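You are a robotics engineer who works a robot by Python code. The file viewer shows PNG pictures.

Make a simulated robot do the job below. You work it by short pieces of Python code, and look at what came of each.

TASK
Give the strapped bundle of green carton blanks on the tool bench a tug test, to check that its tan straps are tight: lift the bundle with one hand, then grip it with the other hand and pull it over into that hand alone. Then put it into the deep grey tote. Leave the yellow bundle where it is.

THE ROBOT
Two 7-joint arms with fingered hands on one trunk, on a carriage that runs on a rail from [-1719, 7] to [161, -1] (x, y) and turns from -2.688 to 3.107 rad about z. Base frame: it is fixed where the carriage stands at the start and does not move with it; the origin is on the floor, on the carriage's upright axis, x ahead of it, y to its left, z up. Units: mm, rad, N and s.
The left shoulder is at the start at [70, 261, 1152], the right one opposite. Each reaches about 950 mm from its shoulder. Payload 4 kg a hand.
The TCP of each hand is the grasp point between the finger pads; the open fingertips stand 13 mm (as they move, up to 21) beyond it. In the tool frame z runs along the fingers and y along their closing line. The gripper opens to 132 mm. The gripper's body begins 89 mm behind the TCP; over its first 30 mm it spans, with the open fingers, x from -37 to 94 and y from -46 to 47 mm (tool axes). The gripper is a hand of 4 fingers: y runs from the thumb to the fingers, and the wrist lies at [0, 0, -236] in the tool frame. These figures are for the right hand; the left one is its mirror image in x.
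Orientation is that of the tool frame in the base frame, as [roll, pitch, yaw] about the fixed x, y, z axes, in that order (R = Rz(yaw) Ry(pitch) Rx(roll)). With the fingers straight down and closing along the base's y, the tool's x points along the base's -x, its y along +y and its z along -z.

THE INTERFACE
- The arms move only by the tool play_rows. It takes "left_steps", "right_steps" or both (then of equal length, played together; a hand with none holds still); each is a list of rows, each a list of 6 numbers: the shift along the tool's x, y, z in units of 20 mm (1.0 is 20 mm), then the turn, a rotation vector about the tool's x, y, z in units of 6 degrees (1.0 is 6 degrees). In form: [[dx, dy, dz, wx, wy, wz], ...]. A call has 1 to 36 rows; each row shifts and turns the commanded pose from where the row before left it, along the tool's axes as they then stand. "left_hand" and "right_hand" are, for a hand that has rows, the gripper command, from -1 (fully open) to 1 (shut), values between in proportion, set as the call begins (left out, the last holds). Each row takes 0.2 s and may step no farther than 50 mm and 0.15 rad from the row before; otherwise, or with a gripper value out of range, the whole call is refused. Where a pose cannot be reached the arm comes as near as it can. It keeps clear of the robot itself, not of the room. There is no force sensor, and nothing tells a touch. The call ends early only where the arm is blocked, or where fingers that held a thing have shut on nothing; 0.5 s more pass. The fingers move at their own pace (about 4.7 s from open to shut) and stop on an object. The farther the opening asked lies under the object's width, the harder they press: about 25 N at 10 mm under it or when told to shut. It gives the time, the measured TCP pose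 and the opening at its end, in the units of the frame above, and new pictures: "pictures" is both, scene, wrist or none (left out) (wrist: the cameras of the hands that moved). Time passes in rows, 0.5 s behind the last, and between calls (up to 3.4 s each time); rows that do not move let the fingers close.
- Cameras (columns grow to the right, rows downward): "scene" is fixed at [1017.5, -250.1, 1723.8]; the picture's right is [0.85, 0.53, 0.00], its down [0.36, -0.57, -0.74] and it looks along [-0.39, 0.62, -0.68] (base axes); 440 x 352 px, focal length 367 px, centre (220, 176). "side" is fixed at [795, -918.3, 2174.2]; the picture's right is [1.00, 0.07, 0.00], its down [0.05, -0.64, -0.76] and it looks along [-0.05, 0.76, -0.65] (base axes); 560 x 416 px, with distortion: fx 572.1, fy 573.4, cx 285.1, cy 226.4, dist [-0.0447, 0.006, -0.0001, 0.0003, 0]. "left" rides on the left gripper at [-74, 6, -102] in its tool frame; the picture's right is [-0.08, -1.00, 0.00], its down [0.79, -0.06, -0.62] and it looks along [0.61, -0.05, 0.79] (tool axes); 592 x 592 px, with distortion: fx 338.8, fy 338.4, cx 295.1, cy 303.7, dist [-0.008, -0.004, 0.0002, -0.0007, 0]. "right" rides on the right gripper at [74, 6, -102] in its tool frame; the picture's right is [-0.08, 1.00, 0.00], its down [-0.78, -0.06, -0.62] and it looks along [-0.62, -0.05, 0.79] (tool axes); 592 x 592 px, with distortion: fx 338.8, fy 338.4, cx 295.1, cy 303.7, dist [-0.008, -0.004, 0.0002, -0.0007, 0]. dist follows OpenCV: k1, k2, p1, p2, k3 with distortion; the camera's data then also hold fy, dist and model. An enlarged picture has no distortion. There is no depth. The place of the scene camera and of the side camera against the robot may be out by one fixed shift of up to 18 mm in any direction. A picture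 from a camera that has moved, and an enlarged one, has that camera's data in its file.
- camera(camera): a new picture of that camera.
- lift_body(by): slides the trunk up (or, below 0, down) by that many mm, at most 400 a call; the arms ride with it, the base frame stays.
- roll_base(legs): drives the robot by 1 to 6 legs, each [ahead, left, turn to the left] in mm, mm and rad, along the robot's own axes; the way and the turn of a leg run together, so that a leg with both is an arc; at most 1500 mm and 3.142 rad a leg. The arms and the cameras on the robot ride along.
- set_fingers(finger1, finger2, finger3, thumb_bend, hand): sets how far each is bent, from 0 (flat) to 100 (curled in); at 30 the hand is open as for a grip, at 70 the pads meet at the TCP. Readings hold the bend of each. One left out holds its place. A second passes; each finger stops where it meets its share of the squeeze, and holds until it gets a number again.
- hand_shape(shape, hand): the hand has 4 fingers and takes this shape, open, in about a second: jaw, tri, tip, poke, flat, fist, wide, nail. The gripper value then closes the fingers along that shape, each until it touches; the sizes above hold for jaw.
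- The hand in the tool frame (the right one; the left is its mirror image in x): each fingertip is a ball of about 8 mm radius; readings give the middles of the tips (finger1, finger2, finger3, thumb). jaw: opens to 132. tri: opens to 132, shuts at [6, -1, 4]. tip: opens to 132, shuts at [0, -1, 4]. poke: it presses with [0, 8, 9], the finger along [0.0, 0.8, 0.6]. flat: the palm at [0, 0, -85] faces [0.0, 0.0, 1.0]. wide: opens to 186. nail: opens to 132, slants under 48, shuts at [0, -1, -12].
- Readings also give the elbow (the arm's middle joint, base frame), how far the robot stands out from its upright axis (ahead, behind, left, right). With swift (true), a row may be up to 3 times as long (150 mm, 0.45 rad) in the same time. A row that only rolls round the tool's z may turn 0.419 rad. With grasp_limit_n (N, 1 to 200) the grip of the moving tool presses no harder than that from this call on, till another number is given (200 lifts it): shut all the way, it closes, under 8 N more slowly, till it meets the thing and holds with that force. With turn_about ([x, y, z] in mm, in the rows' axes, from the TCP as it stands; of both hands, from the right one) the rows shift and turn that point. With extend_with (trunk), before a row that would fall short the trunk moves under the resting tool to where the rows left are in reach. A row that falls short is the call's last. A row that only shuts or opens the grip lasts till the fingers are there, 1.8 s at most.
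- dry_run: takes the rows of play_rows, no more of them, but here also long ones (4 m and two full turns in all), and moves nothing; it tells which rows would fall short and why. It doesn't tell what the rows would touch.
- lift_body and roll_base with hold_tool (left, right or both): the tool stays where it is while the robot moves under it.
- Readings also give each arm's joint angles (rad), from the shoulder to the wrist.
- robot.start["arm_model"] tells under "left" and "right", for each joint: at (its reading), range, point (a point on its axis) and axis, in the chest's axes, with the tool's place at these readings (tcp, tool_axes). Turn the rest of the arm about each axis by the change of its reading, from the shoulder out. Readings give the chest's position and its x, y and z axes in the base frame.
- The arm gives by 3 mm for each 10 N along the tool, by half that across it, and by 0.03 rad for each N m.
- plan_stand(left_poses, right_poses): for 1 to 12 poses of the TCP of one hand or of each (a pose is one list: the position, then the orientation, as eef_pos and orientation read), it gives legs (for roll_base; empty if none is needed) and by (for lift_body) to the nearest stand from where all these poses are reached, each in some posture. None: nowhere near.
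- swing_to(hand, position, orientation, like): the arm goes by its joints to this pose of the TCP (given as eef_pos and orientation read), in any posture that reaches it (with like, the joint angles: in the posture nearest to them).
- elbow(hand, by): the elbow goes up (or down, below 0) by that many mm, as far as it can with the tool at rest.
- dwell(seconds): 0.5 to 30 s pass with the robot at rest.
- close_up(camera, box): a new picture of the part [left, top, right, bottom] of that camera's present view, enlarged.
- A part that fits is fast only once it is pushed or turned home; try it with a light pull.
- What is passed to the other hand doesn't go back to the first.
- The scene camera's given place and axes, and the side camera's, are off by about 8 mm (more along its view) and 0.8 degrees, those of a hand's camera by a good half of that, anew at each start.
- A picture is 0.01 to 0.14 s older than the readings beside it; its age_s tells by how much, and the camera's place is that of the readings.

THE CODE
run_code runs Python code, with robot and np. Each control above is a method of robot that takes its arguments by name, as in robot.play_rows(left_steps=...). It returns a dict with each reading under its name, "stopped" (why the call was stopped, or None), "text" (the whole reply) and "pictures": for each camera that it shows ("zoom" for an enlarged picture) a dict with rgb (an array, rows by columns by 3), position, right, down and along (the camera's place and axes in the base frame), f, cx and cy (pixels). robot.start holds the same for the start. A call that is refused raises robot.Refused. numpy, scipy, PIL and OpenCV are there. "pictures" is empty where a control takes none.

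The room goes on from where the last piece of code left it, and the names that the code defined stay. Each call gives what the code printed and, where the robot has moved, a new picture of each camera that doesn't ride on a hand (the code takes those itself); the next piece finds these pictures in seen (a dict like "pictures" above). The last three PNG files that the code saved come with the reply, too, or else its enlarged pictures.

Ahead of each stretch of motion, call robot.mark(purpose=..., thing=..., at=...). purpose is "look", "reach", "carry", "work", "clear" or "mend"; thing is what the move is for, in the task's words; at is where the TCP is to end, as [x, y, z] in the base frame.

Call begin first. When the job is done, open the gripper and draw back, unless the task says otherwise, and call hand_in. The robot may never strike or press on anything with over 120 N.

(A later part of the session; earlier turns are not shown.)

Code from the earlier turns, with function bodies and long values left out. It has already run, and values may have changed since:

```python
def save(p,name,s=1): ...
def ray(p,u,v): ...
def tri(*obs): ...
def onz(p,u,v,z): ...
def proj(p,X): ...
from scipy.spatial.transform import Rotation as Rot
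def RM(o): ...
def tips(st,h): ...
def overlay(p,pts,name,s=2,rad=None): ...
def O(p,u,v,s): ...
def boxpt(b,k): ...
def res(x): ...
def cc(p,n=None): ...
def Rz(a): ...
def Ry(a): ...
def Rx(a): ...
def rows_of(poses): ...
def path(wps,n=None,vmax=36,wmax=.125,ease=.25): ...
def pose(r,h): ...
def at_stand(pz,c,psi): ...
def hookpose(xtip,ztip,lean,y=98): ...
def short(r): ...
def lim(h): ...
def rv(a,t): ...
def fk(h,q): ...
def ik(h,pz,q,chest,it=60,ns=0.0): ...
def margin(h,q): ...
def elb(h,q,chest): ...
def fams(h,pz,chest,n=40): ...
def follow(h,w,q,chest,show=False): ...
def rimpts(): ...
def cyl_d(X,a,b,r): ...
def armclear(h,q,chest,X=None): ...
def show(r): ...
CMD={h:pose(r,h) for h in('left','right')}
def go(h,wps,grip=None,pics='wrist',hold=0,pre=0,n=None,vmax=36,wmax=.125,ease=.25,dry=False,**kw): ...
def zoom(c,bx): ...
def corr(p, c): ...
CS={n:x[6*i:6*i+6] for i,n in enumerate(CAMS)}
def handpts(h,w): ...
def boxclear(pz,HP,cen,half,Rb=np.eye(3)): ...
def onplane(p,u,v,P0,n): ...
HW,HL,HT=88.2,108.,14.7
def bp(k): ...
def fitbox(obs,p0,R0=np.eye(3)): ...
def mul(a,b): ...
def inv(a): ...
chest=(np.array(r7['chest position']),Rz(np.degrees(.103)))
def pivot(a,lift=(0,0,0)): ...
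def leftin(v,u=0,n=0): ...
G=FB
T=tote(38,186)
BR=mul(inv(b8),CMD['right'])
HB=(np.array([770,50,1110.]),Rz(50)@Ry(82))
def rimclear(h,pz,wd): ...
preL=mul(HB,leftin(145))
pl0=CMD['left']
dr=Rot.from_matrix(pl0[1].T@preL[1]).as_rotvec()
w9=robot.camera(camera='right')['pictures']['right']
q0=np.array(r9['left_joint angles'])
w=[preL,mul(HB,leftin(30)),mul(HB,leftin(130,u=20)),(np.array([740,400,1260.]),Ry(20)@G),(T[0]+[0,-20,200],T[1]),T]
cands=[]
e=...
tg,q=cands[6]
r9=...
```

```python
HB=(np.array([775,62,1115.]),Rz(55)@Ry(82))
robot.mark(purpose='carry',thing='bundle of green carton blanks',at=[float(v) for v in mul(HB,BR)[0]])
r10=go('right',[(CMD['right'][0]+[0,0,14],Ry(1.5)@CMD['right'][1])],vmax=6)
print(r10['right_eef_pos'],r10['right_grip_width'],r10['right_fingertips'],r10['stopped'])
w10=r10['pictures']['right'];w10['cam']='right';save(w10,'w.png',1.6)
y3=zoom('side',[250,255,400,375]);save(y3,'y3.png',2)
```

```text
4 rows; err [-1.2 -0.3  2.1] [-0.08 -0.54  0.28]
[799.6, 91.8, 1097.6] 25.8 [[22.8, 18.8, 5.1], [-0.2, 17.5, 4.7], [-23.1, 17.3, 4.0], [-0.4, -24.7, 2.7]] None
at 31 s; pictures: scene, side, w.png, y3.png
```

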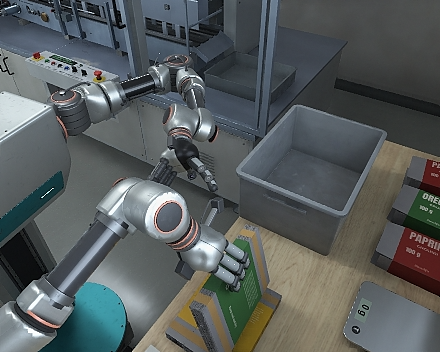

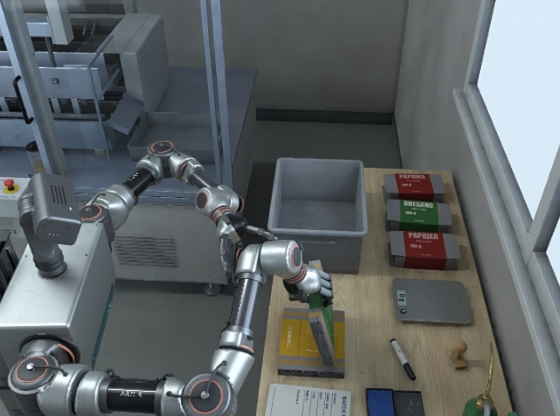

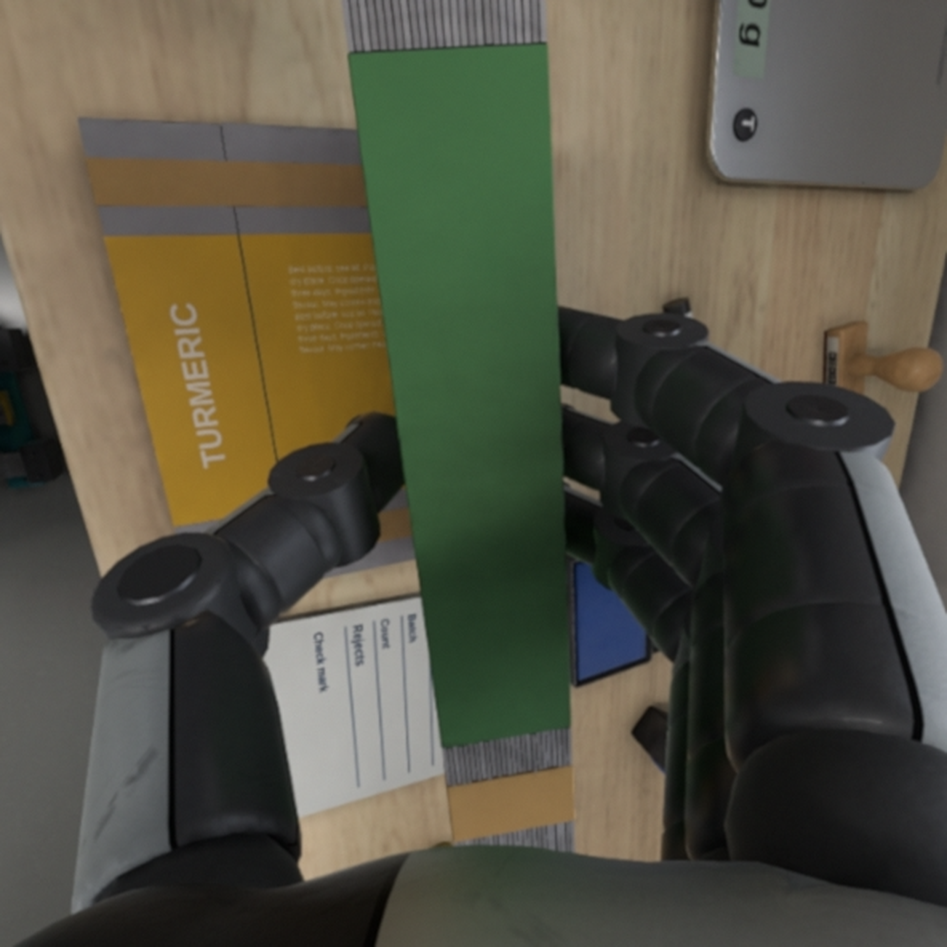

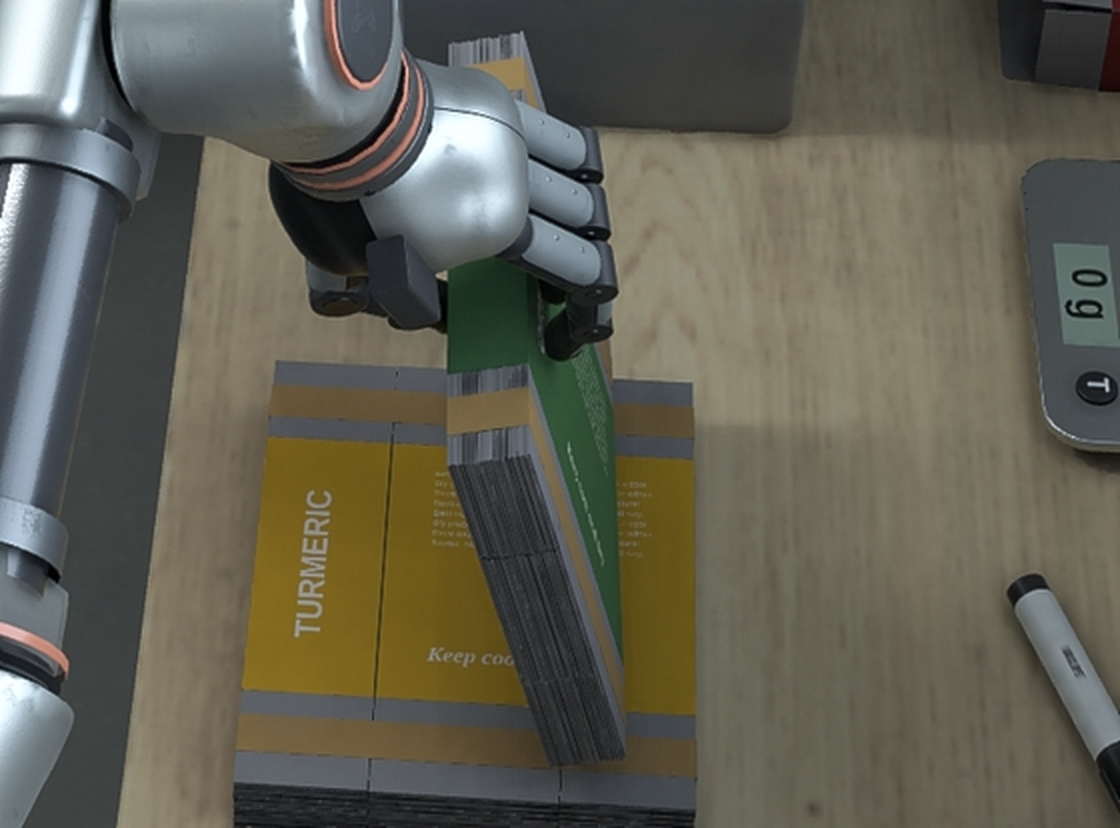

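```python
def go2(wl,wr,n,lg=None,rg=None,pics='wrist',hold=0,dry=False,ease=.25,pl=None,pr=None,**kw):
    pl=pl or path([CMD['left']]+wl,n,ease=ease);pr=pr or path([CMD['right']]+wr,n,ease=ease)
    a=dict(left_steps=rows_of(pl)+[[0]*6]*hold,right_steps=rows_of(pr)+[[0]*6]*hold)
    d=robot.dry_run(**a)
    if dry or 'every row is in reach' not in d['text']:print('DRY',d['text']);return None
    if lg is not None:a['left_hand']=lg
    if rg is not None:a['right_hand']=rg
    r=robot.play_rows(pictures=pics,**a,**kw)
    for h,ps in(('left',pl),('right',pr)):
        m=pose(r,h);CMD[h]=ps[-1] if not r['stopped'] else m
        print(h,'err',(m[0]-ps[-1][0]).round(1),np.degrees(Rot.from_matrix(m[1]@ps[-1][1].T).as_rotvec()).round(2),r[h+'_grip_width'],r[h+'_joint angles'])
    print(r['stopped']);return r
preL=mul(HB,leftin(148))
wR=[mul(HB,BR)];n=12
pl=path([CMD['left'],preL],n);pr_=path([CMD['right']]+wR,n)
cl=[]
for a,b in zip(pl,pr_):
    bb=mul(b,inv(BR));cl.append(round(min(boxclear(a,handpts('left',wd),bb[0],np.array([HW,HL,HT]),bb[1]) for wd in(132,66))))
print(cl,preL[0])
q=np.array(r9['left_joint angles'])
for pz in pl+path([preL,mul(HB,leftin(32))],5):q,e=ik('left',pz,q,chest);
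print(q.round(2))
if min(cl)>12:
    r11=go2([preL],wR,n,lg=0.0)
    wl=r11['pictures']['left'];wl['cam']='left';w11=r11['pictures']['right'];w11['cam']='right'
    y3=zoom('side',[190,230,370,370]);save(y3,'y3.png',2);y4=zoom('scene',[70,130,320,335]);save(y4,'y4.png',2.5);save(wl,'wl.png',1.6)
```

```text
[89, 86, 75, 59, 43, 34, 35, 31, 31, 29, 29, 31, 30] [ 654.6175  148.1061 1115.2088]
[ 2.02  0.6  -2.38  2.01 -0.68 -0.78  0.85]
left err [-3.2 -1.2  1. ] [-0.28 -0.11  0.07] 65.6 [1.88, 0.995, -2.248, 2.337, -0.702, -0.724, 0.52]
right err [0.1 0.2 1.9] [ 0.   -0.22  0.  ] 25.4 [1.712, 0.173, -0.991, 1.164, 1.73, -1.817, 0.223]
None
at 35 s; pictures: scene, side, y3.png, y4.png, wl.png
```

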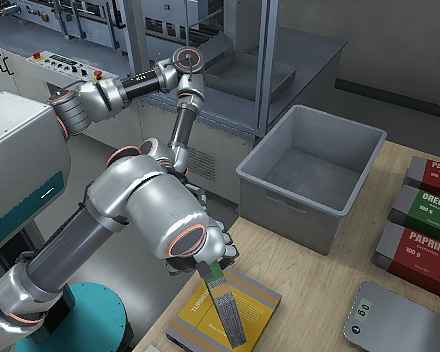

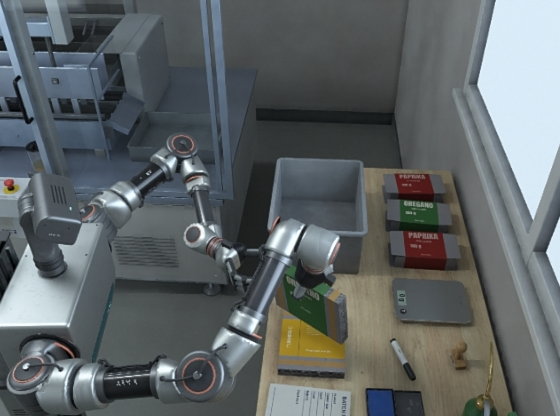

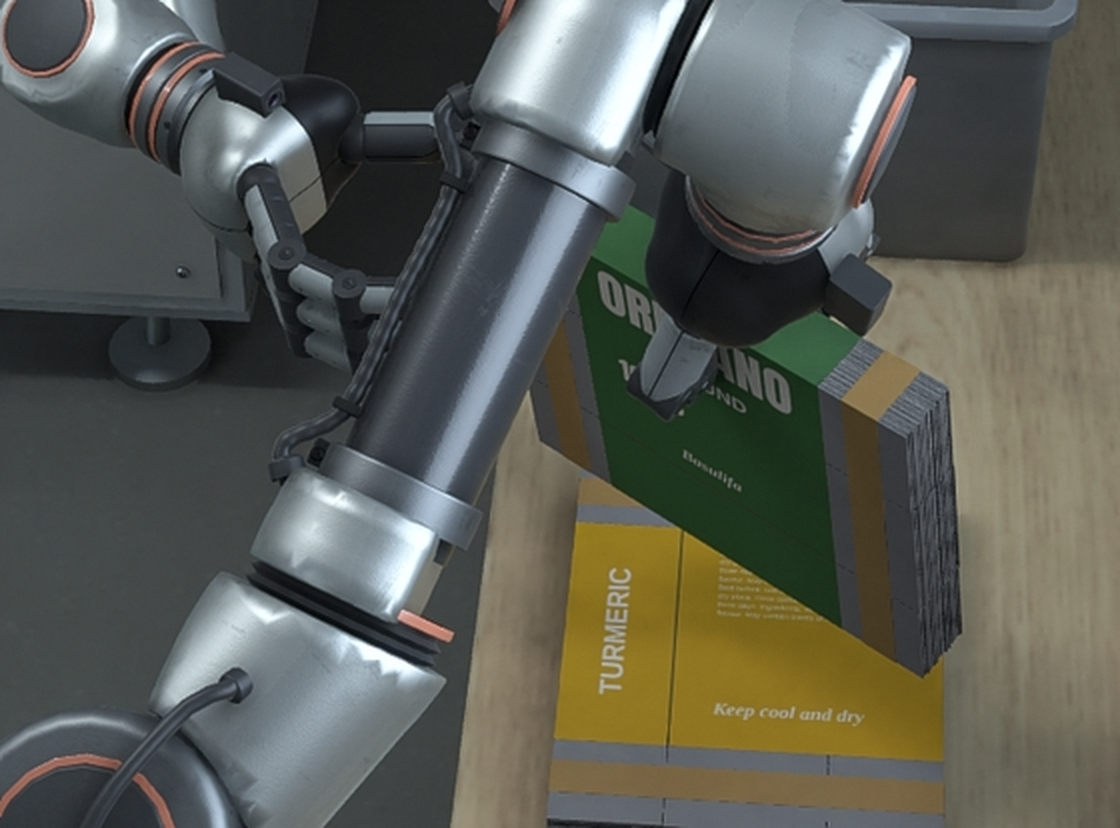

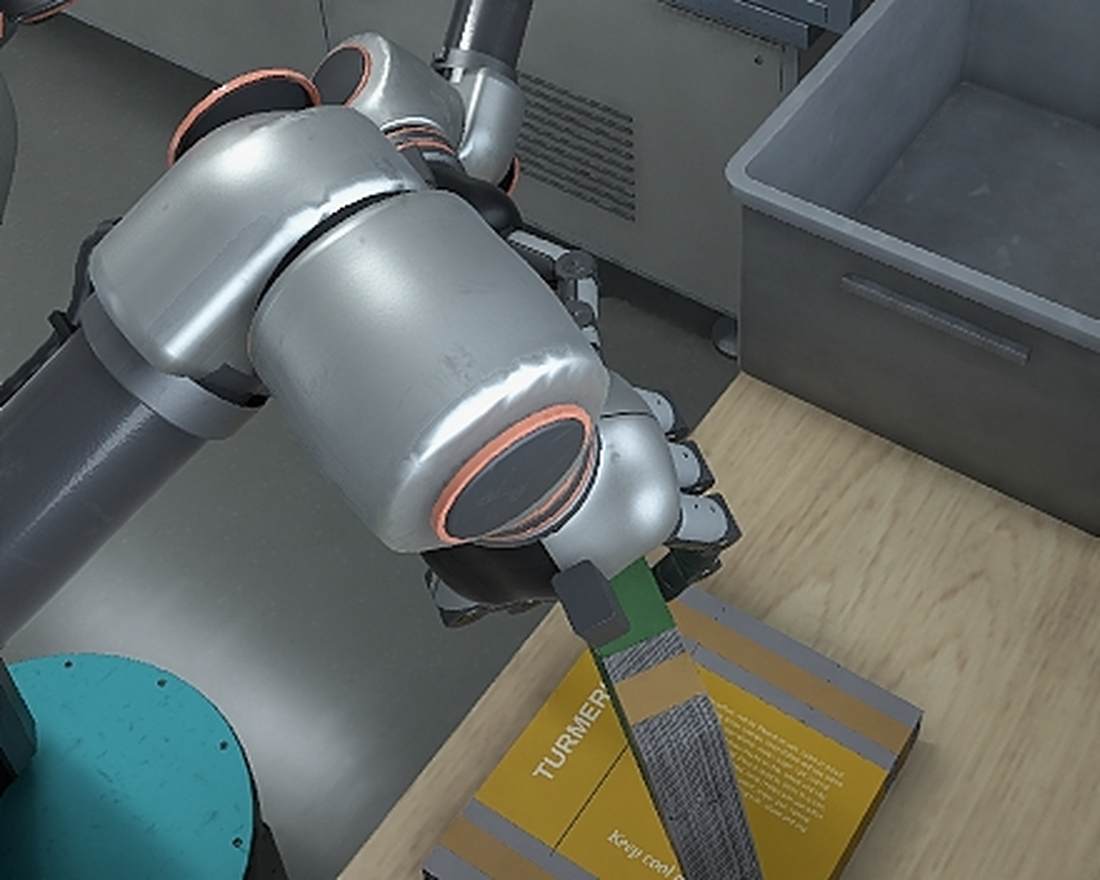

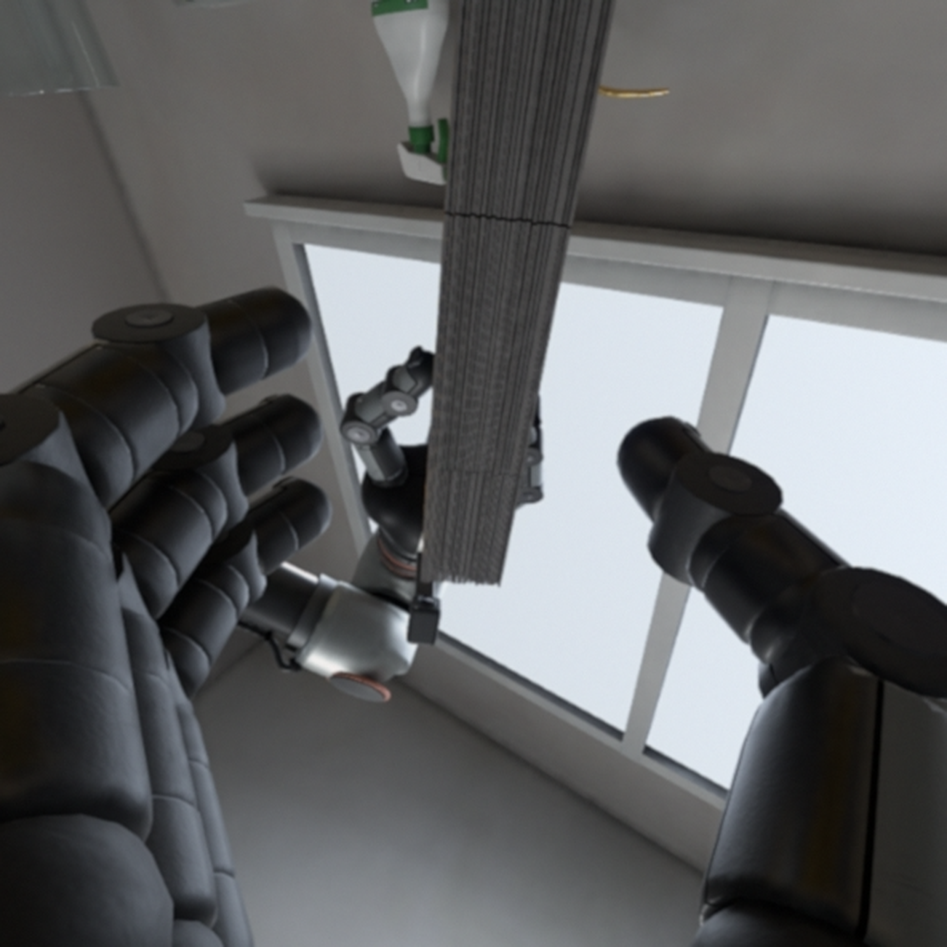

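```python
CS['left']=np.zeros(6)
obs=[((0,0,0),O(y3,906,436,2)),((0,0,1),O(y3,948,389,2)),((1,0,0),O(y3,923,678,2)),((1,0,1),O(y3,963,631,2)),((1,1,0),O(y3,540,440,2)),
 ([-HW,-64.8,-HT],O(y3,818,386,2)),([-HW,-64.8,HT],O(y3,861,339,2)),([HW,-64.8,-HT],O(y3,840,627,2)),([HW,64.8,-HT],O(y3,611,484,2)),
 ([-HW,-64.8,-HT],O(y4,604,657,2.5)),([-HW,-64.8,HT],O(y4,675,627,2.5)),
 ([-HW,64.8,-HT],O(w11,349,53,1.6)),([-HW,64.8,HT],O(w11,546,42,1.6)),([-HW,-64.8,-HT],O(w11,443,748,1.6)),([-HW,-64.8,HT],O(w11,570,727,1.6))]
b11=fitbox(obs,HB[0],HB[1])
print('left in bundle',mul(inv(b11),pose(r11,'left')))
print((tips(r11,'right')-b11[0])@b11[1])
overlay(cc(w11),[b11[0]+b11[1]@np.array([-HW,a,b]) for a in(64.8,-64.8) for b in(-HT,HT)],'w.png',1.6)
overlay(wl,[b11[0]+b11[1]@np.array([a,HL,b]) for a in(-HW,-36.5,36.5) for b in(-HT,HT)]+list(tips(r11,'left')),'wl.png',1.6)
w=[mul(b11,leftin(32)),mul(b11,leftin(100,u=30)),(np.array([720,300,1220.]),Rz(-15)@Ry(15)@Rx(-30)@G),(np.array([760,470,1250.]),Rz(40)@Ry(25)@G),(T[0]+[0,-20,200],T[1]),T]
print(robot.dry_run(left_steps=rows_of([CMD['left']]+w))['text'])
print(Rot.from_matrix(w[0][1]@G.T).as_euler('xyz',degrees=True))
print(follow('left',[CMD['left']]+w,np.array(r11['left_joint angles']),chest,True))
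```

```text
cen [ 776.4   63.8 1115.3] rpy [-0.8 80.9 53.4] rms 0.67
bottom corners [[847.1, -22.4, 1200.3], [672.1, 104.2, 1199.8], [863.7, -0.0, 1026.1], [688.7, 126.5, 1025.6]]
left in bundle (array([ -2.1736, 149.9651,  -5.6459]), array([[-0.9998, -0.0217,  0.0004],
       [-0.0001, -0.0163, -0.9999],
       [ 0.0217, -0.9996,  0.0163]]))
[[-68.8915  16.9243  20.846 ]
 [-61.9419  -5.0397  20.48  ]
 [-55.4683 -27.0073  21.155 ]
 [-57.4917  -5.6754 -21.528 ]]
w.png [ 707.1   78.9 1199.9] 349.4 42.4 3
w.png [ 724.1  102.4 1204.5] 549.3 32.7 3
w.png [ 812.1    2.9 1200.2] 442.3 746.8 3
w.png [ 829.1   26.5 1204.8] 571.3 726.2 3
wl.png [ 672.1  104.2 1199.8] 430.4 583.4 3
wl.png [ 689.1  127.7 1204.5] 504.9 587.4 3
wl.png [ 676.9  110.7 1148.8] 438.2 478.6 3
wl.png [ 693.9  134.3 1153.4] 525.8 484.7 3
wl.png [ 683.8  120.  1076.7] 455.6 247.4 3
wl.png [ 700.8  143.5 1081.3] 571.2 259.0 3
wl.png [ 633.9  113.6 1087.4] 294.8 359.6 3
wl.png [ 632.9  110.2 1110.9] 308.0 449.8 3
wl.png [ 630.6  108.1 1133.9] 317.5 523.6 3
wl.png [ 678.2  179.  1122.2] 652.1 476.6 3
every row is in reach
left fingertips at the last pose, as now bent (base frame): [[760.0, 589.0, 995.0], [783.0, 589.0, 995.0], [806.0, 589.0, 995.0], [783.0, 640.0, 1061.0]]
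[-80.9212  -0.1256 -35.8617]
    [ 751.   84. 1115.] [ 1.71  0.74 -2.01  2.02 -0.58 -0.64  0.47] [ 432.  525. 1178.] 0.0
    [ 699.  127. 1086.] [ 1.57  0.92 -1.96  2.17 -0.69 -0.63  0.4 ] [ 380.  570. 1139.] 0.0
    [ 720.  300. 1220.] [ 2.31  1.15 -2.19  2.33  0.5  -0.7  -1.15] [ 269.  609. 1255.] 0.0
    [ 760.  470. 1250.] [ 2.18  0.9  -1.93  1.99  0.82 -1.6  -1.53] [ 349.  561. 1288.] 0.0
    [ 785.  592. 1231.] [ 2.04  0.5  -2.    1.03  1.13 -1.88 -1.4 ] [ 455.  452. 1294.] 0.0
    [ 785.  612. 1031.] [ 1.79  0.64 -2.04  1.26  1.04 -1.73 -1.1 ] [ 451.  498. 1207.] 0.0
(np.float64(3.7999540923682247e-11), np.float64(0.13095750393919814))
at 35 s; pictures: scene, side, w.png, wl.png
```

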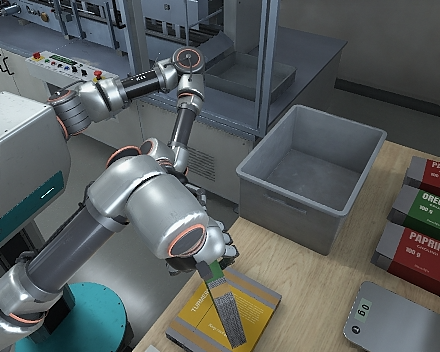

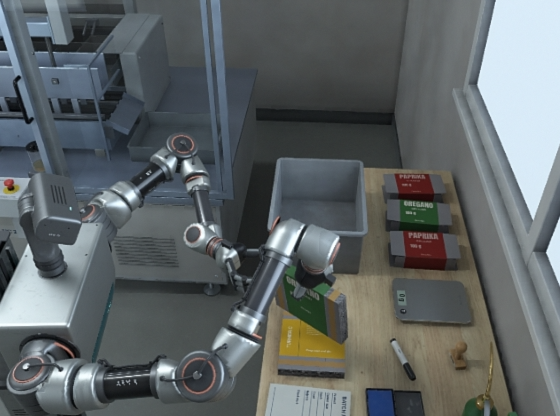

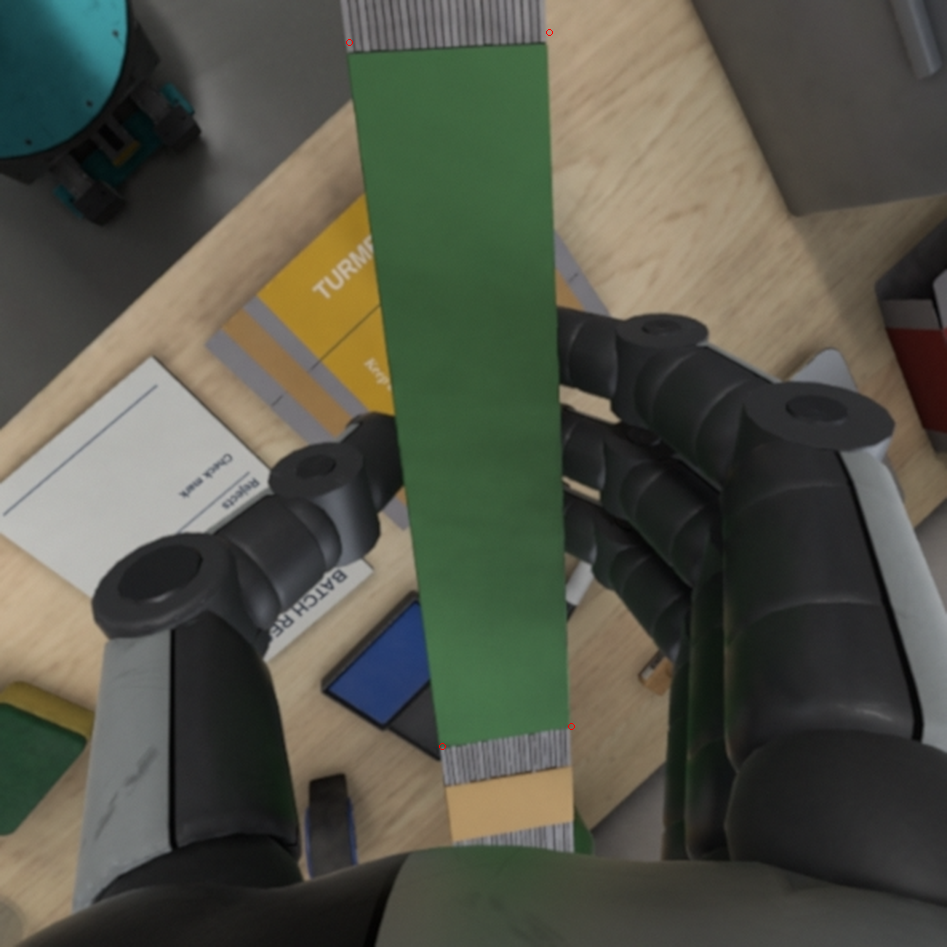

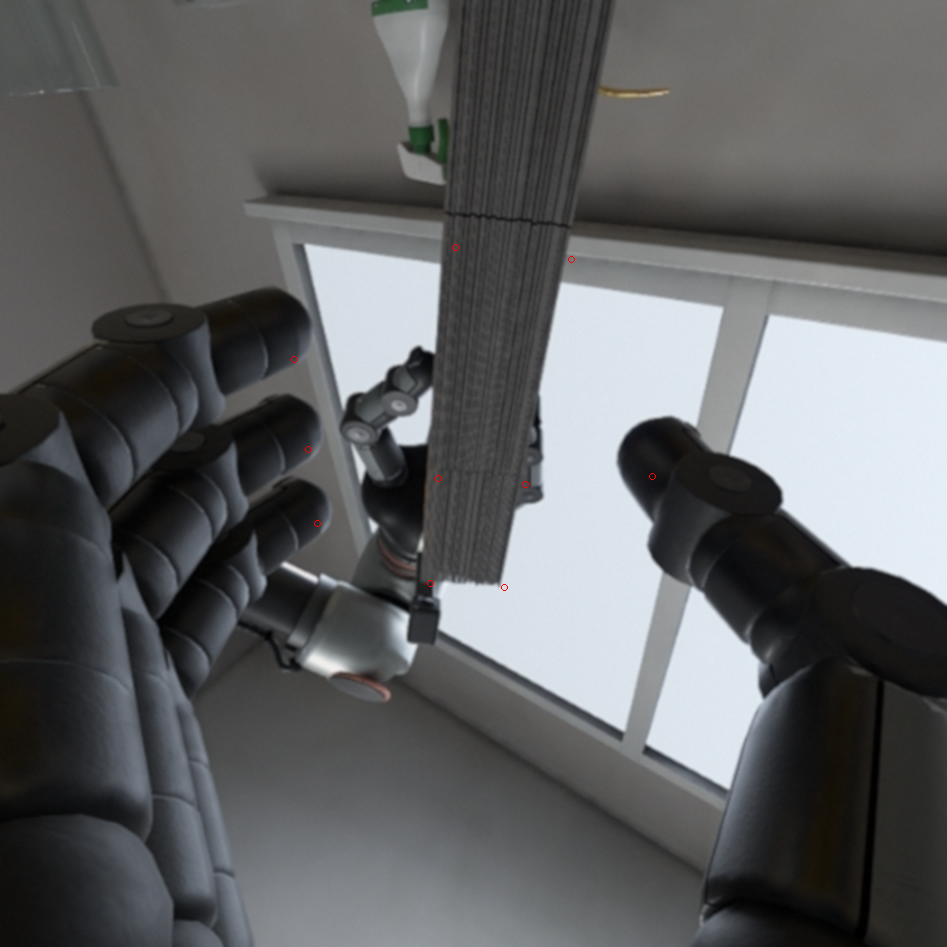

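```python
CMD['left']=pose(r11,'left')
GL=mul(b11,leftin(30,n=-3))
robot.mark(purpose='reach',thing='bundle of green carton blanks',at=[float(v) for v in GL[0]])
r12=go('left',[mul(b11,leftin(115,n=-3)),GL],vmax=22,grip=0.2)
print(r12['left_grip_width'],r12['left_joint angles'],r12['stopped'],mul(inv(b11),pose(r12,'left')))
wl=r12['pictures']['left'];wl['cam']='left'
y3=zoom('side',[200,230,370,360]);save(y3,'y3.png',2);save(wl,'wl.png',1.6)
w12=robot.camera(camera='right')['pictures']['right'];save(w12,'w.png',1.6)
```

```text
8 rows; err [ 3.1 -0.3 -0.3] [ 0.27 -0.06 -0.09]
52.2 [1.768, 0.71, -2.079, 2.004, -0.613, -0.654, 0.543] None (array([ 0.5171, 27.3245, -0.0171]), array([[-1.    ,  0.0043,  0.0016],
       [-0.0016,  0.0018, -1.    ],
       [-0.0043, -1.    , -0.0018]]))
at 36 s; pictures: scene, side, y3.png, wl.png, w.png
```

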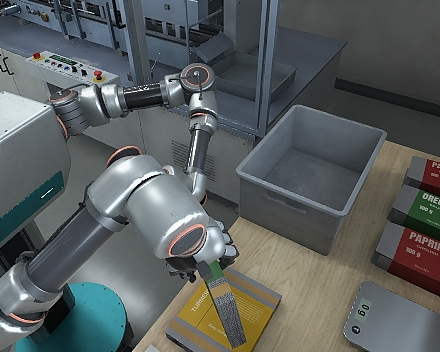

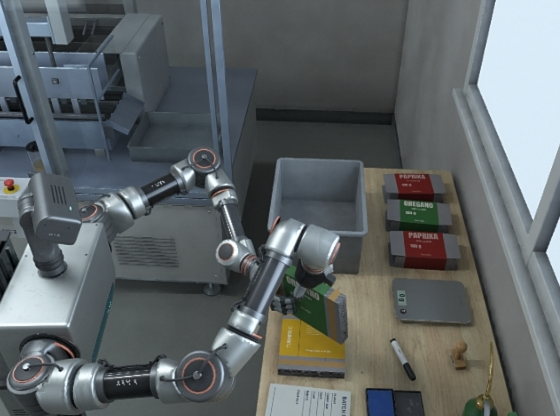

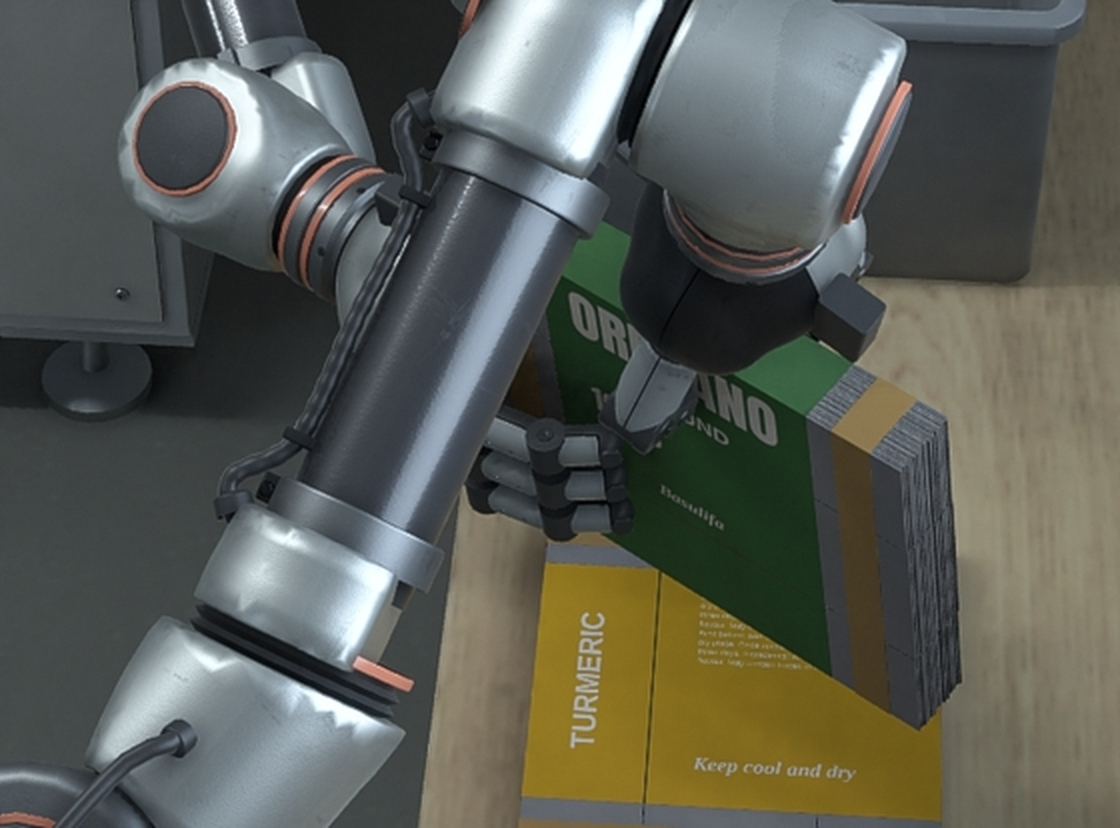

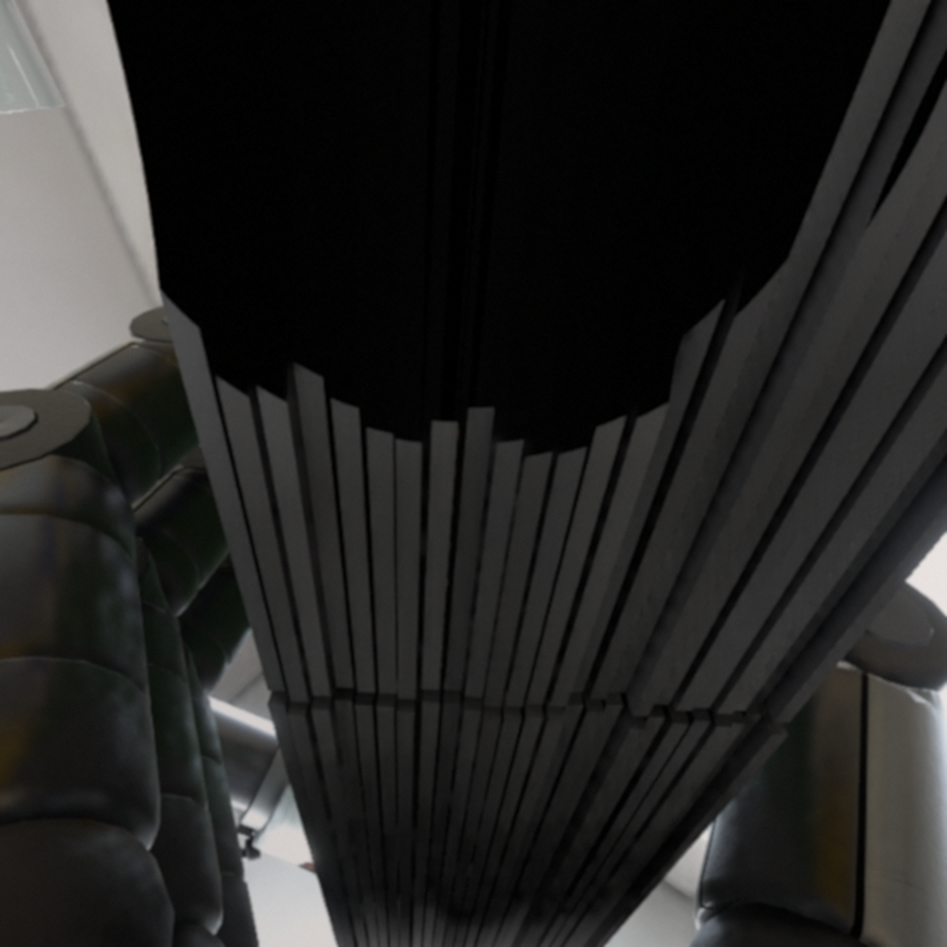

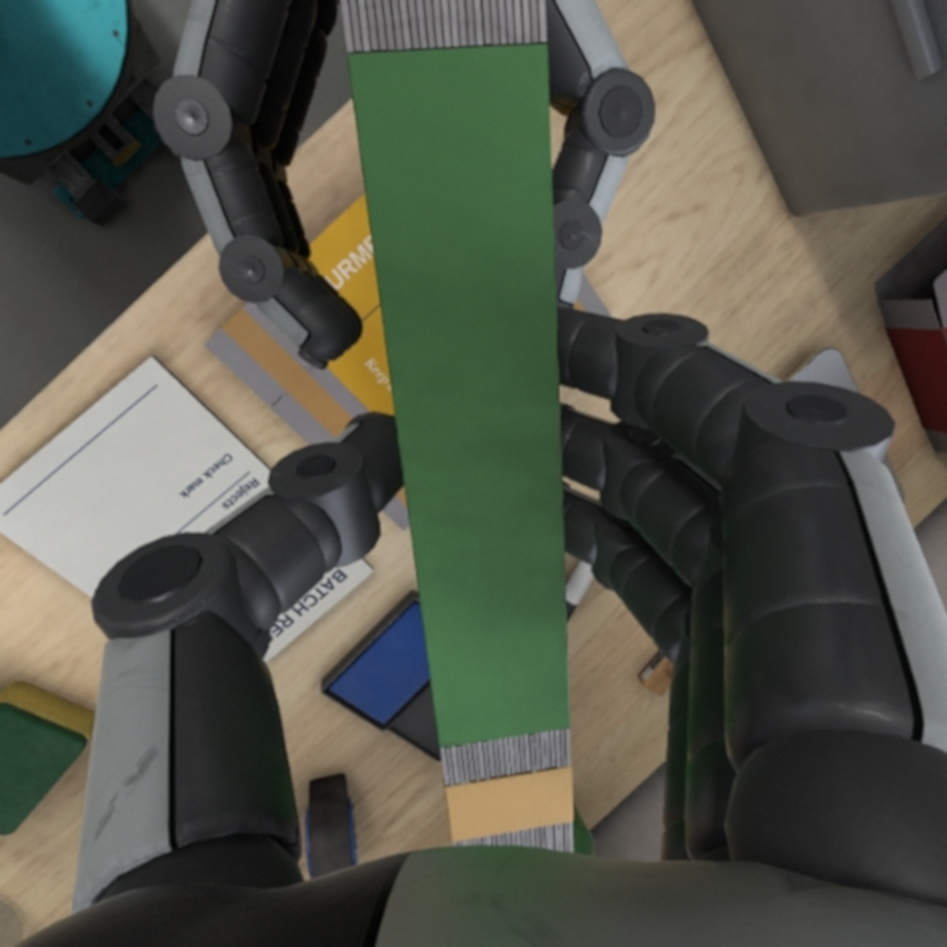

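```python
r13=go('left',[mul(b11,leftin(30,n=-4.2))],grip=1.0,n=2,hold=6)
print({k:r13[k] for k in('stopped','left_grip_width','left_fingertips','right_grip_width','right_fingertips','right_eef_pos','left_eef_pos')})
w13=robot.camera(camera='right')['pictures']['right'];save(w13,'w.png',1.6)
```

```text
8 rows; err [ 4.1 -0.1 -0.4] [ 0.15  0.07 -0.08]
{'stopped': None, 'left_grip_width': 26.8, 'left_fingertips': [[-22.7, 20.1, 4.8], [0.4, 20.1, 5.4], [23.2, 20.5, 4.8], [0.1, -21.5, 2.7]], 'right_grip_width': 25.3, 'right_fingertips': [[22.8, 18.8, 5.1], [-0.2, 17.5, 4.7], [-23.1, 17.3, 4.0], [-0.4, -24.7, 2.7]], 'right_eef_pos': [776.7, 54.3, 1178.2], 'left_eef_pos': [754.6, 79.2, 1114.4]}
at 39 s; pictures: scene, side, w.png
```

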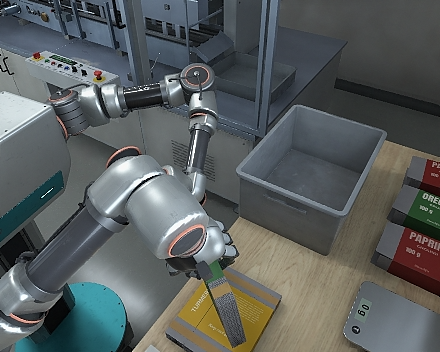

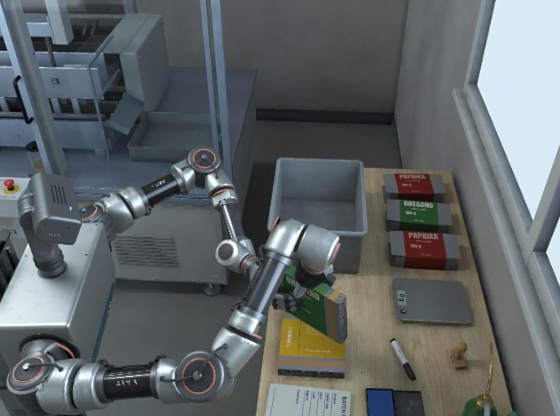

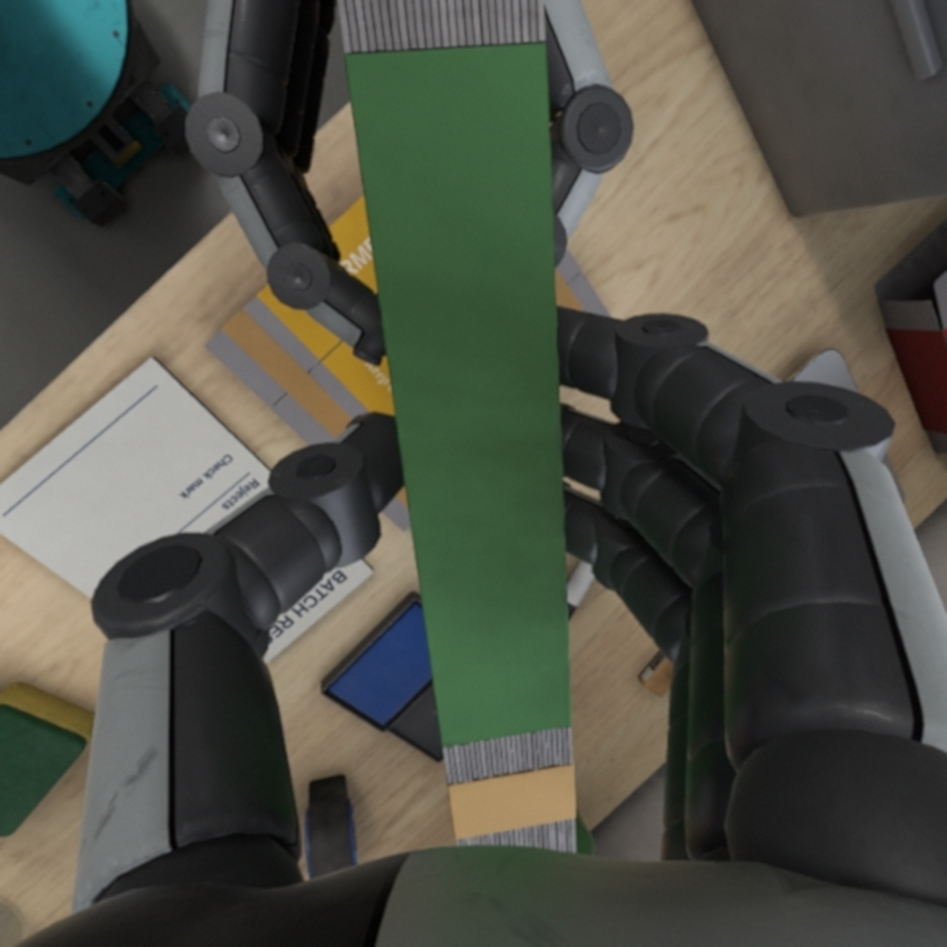

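```python
dirv=b11[1]@np.array([.88,.47,0])
robot.mark(purpose='work',thing='bundle of green carton blanks (tug test)',at=[float(v) for v in CMD['left'][0]+b11[1]@np.array([15,70,0])])
r14=go('left',[(CMD['left'][0]+6*dirv,CMD['left'][1])],n=3,hold=1)
print({k:r14[k] for k in('stopped','left_grip_width','left_fingertips','right_grip_width','right_fingertips','right_eef_pos','left_eef_pos')})
w14=robot.camera(camera='right')['pictures']['right'];w14['cam']='right';save(w14,'w.png',1.6)
y3=zoom('side',[240,240,370,360]);save(y3,'y3.png',2)
```

```text
4 rows; err [ 3.3 -1.1  4. ] [ 0.18 -0.17 -0.04]
{'stopped': None, 'left_grip_width': 26.8, 'left_fingertips': [[-22.7, 20.1, 4.8], [0.4, 20.1, 5.4], [23.2, 20.5, 4.8], [0.1, -21.5, 2.7]], 'right_grip_width': 25.3, 'right_fingertips': [[22.8, 18.8, 5.1], [-0.2, 17.5, 4.7], [-23.1, 17.3, 4.0], [-0.4, -24.7, 2.7]], 'right_eef_pos': [774.9, 54.9, 1175.5], 'left_eef_pos': [752.0, 80.5, 1113.6]}
at 40 s; pictures: scene, side, w.png, y3.png
```

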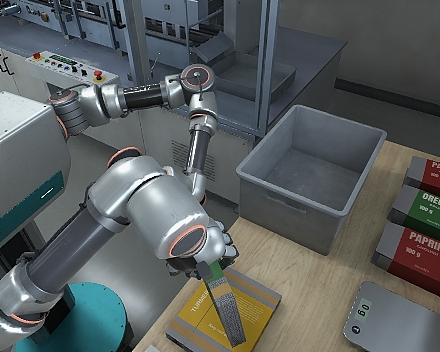

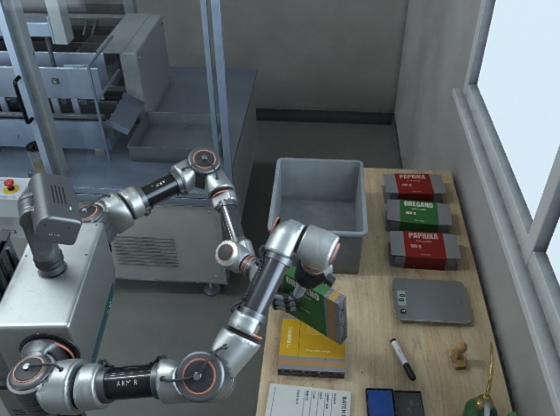

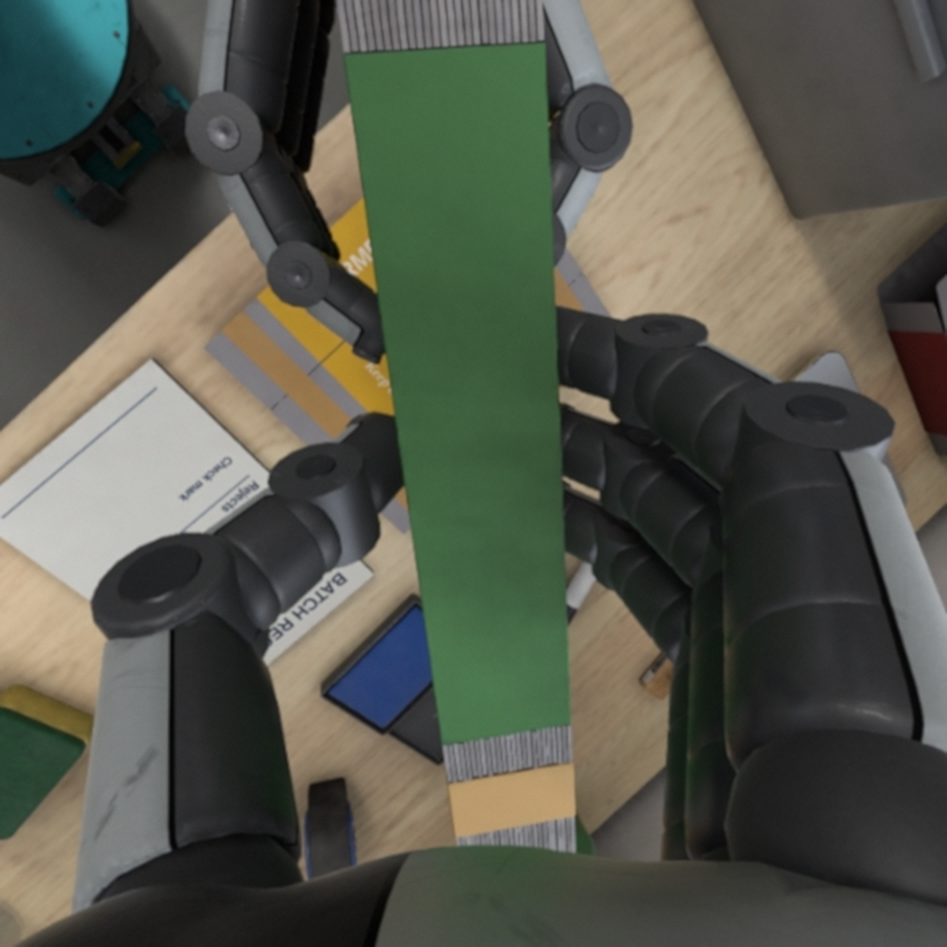

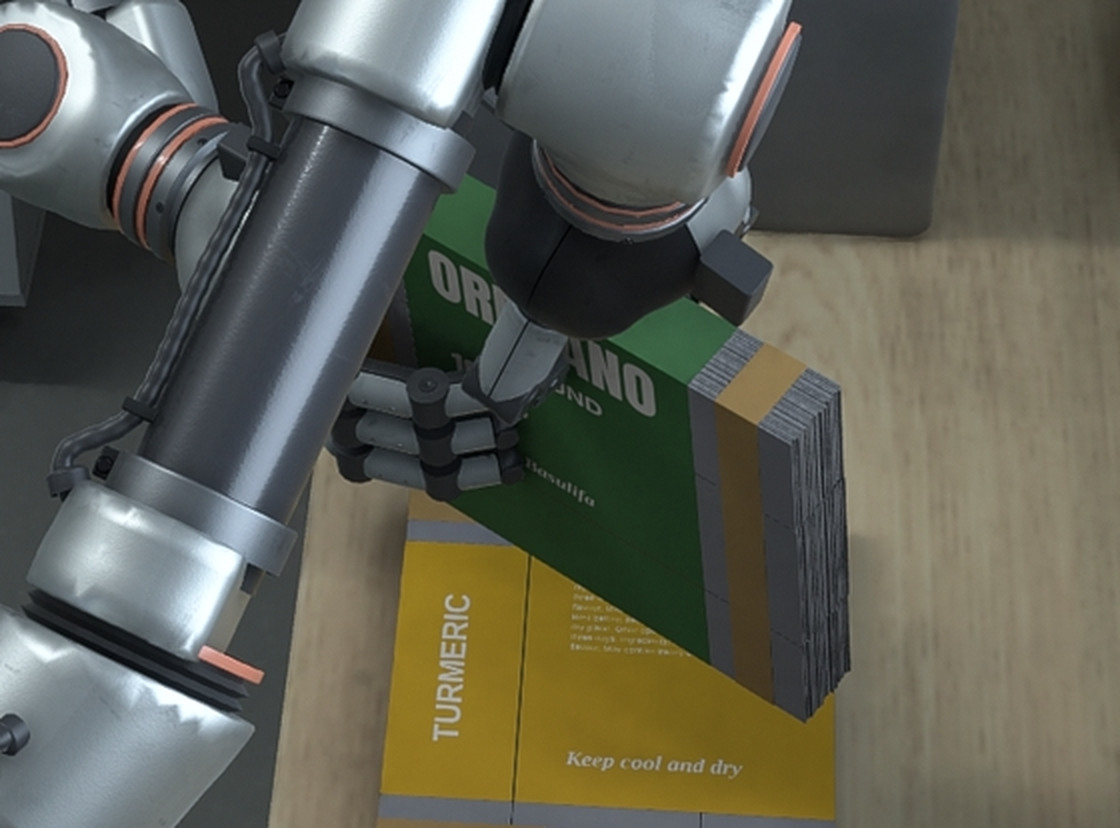

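```python
pR,RR=CMD['right'];pL,RL=CMD['left']
park=(np.array([720,-130,1270.]),Rz(-15)@rv(b11[1][:,1],np.radians(-10))@RR)
n=12
pr_=[CMD['right']]*3+path([CMD['right'],(pR-55*RR[:,2],RR),park],n)
pl=[CMD['left']]*2+path([CMD['left'],(pL+b11[1]@np.array([14,40,0]),RL)],9);pl+= [pl[-1]]*(len(pr_)-len(pl))
BL=mul(inv(b11),mul(b11,leftin(27,n=-3)))
cl=[]
for i,(a,b) in enumerate(zip(pl,pr_)):
    bb=mul(a,inv(BL));HR=handpts('right',min(132,26+5.6*i));HLp=handpts('left',27)
    XR=b[0]+HR[:,:3]@b[1].T;XL=a[0]+HLp[:,:3]@a[1].T
    cl.append((round(boxclear(b,HR,bb[0],np.array([HW,HL,HT]),bb[1])),round((np.linalg.norm(XR[:,None]-XL[None],axis=2)-HR[:,3:]-HLp[:,3]).min())))
print(cl)
r15=go2(None,None,None,rg=-1.0,pl=pl,pr=pr_)
if r15:
    print({k:r15[k] for k in('left_fingertips','left_eef_pos','chest position')})
    y3=zoom('side',[200,230,370,360]);save(y3,'y3.png',2);y4=zoom('scene',[70,150,320,352]);save(y4,'y4.png',2.5)
    wl15=r15['pictures']['left'];save(wl15,'wl.png',1.3)
```

```text
[(-8, 22), (-5, 22), (-3, 21), (0, 22), (3, 30), (6, 47), (13, 73), (31, 103), (47, 130), (64, 154), (79, 171), (97, 186), (115, 200), (131, 213), (141, 220), (143, 223)]
left err [ 1.9  0.5 -0.2] [ 0.02  0.2  -0.03] 26.8 [1.742, 0.815, -2.114, 2.107, -0.695, -0.681, 0.541]
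right err [-1.2  0.8  0.7] [-0.03 -0.37 -0.16] 131.6 [1.833, 0.735, -0.979, 1.686, 1.958, -1.714, 0.503]
None
{'left_fingertips': [[-22.7, 20.1, 4.8], [0.4, 20.1, 5.4], [23.2, 20.5, 4.8], [0.1, -21.5, 2.7]], 'left_eef_pos': [719.5, 107.3, 1095.4], 'chest position': [120.0, -0.9, 1153.4]}
at 46 s; pictures: scene, side, y3.png, y4.png, wl.png
```

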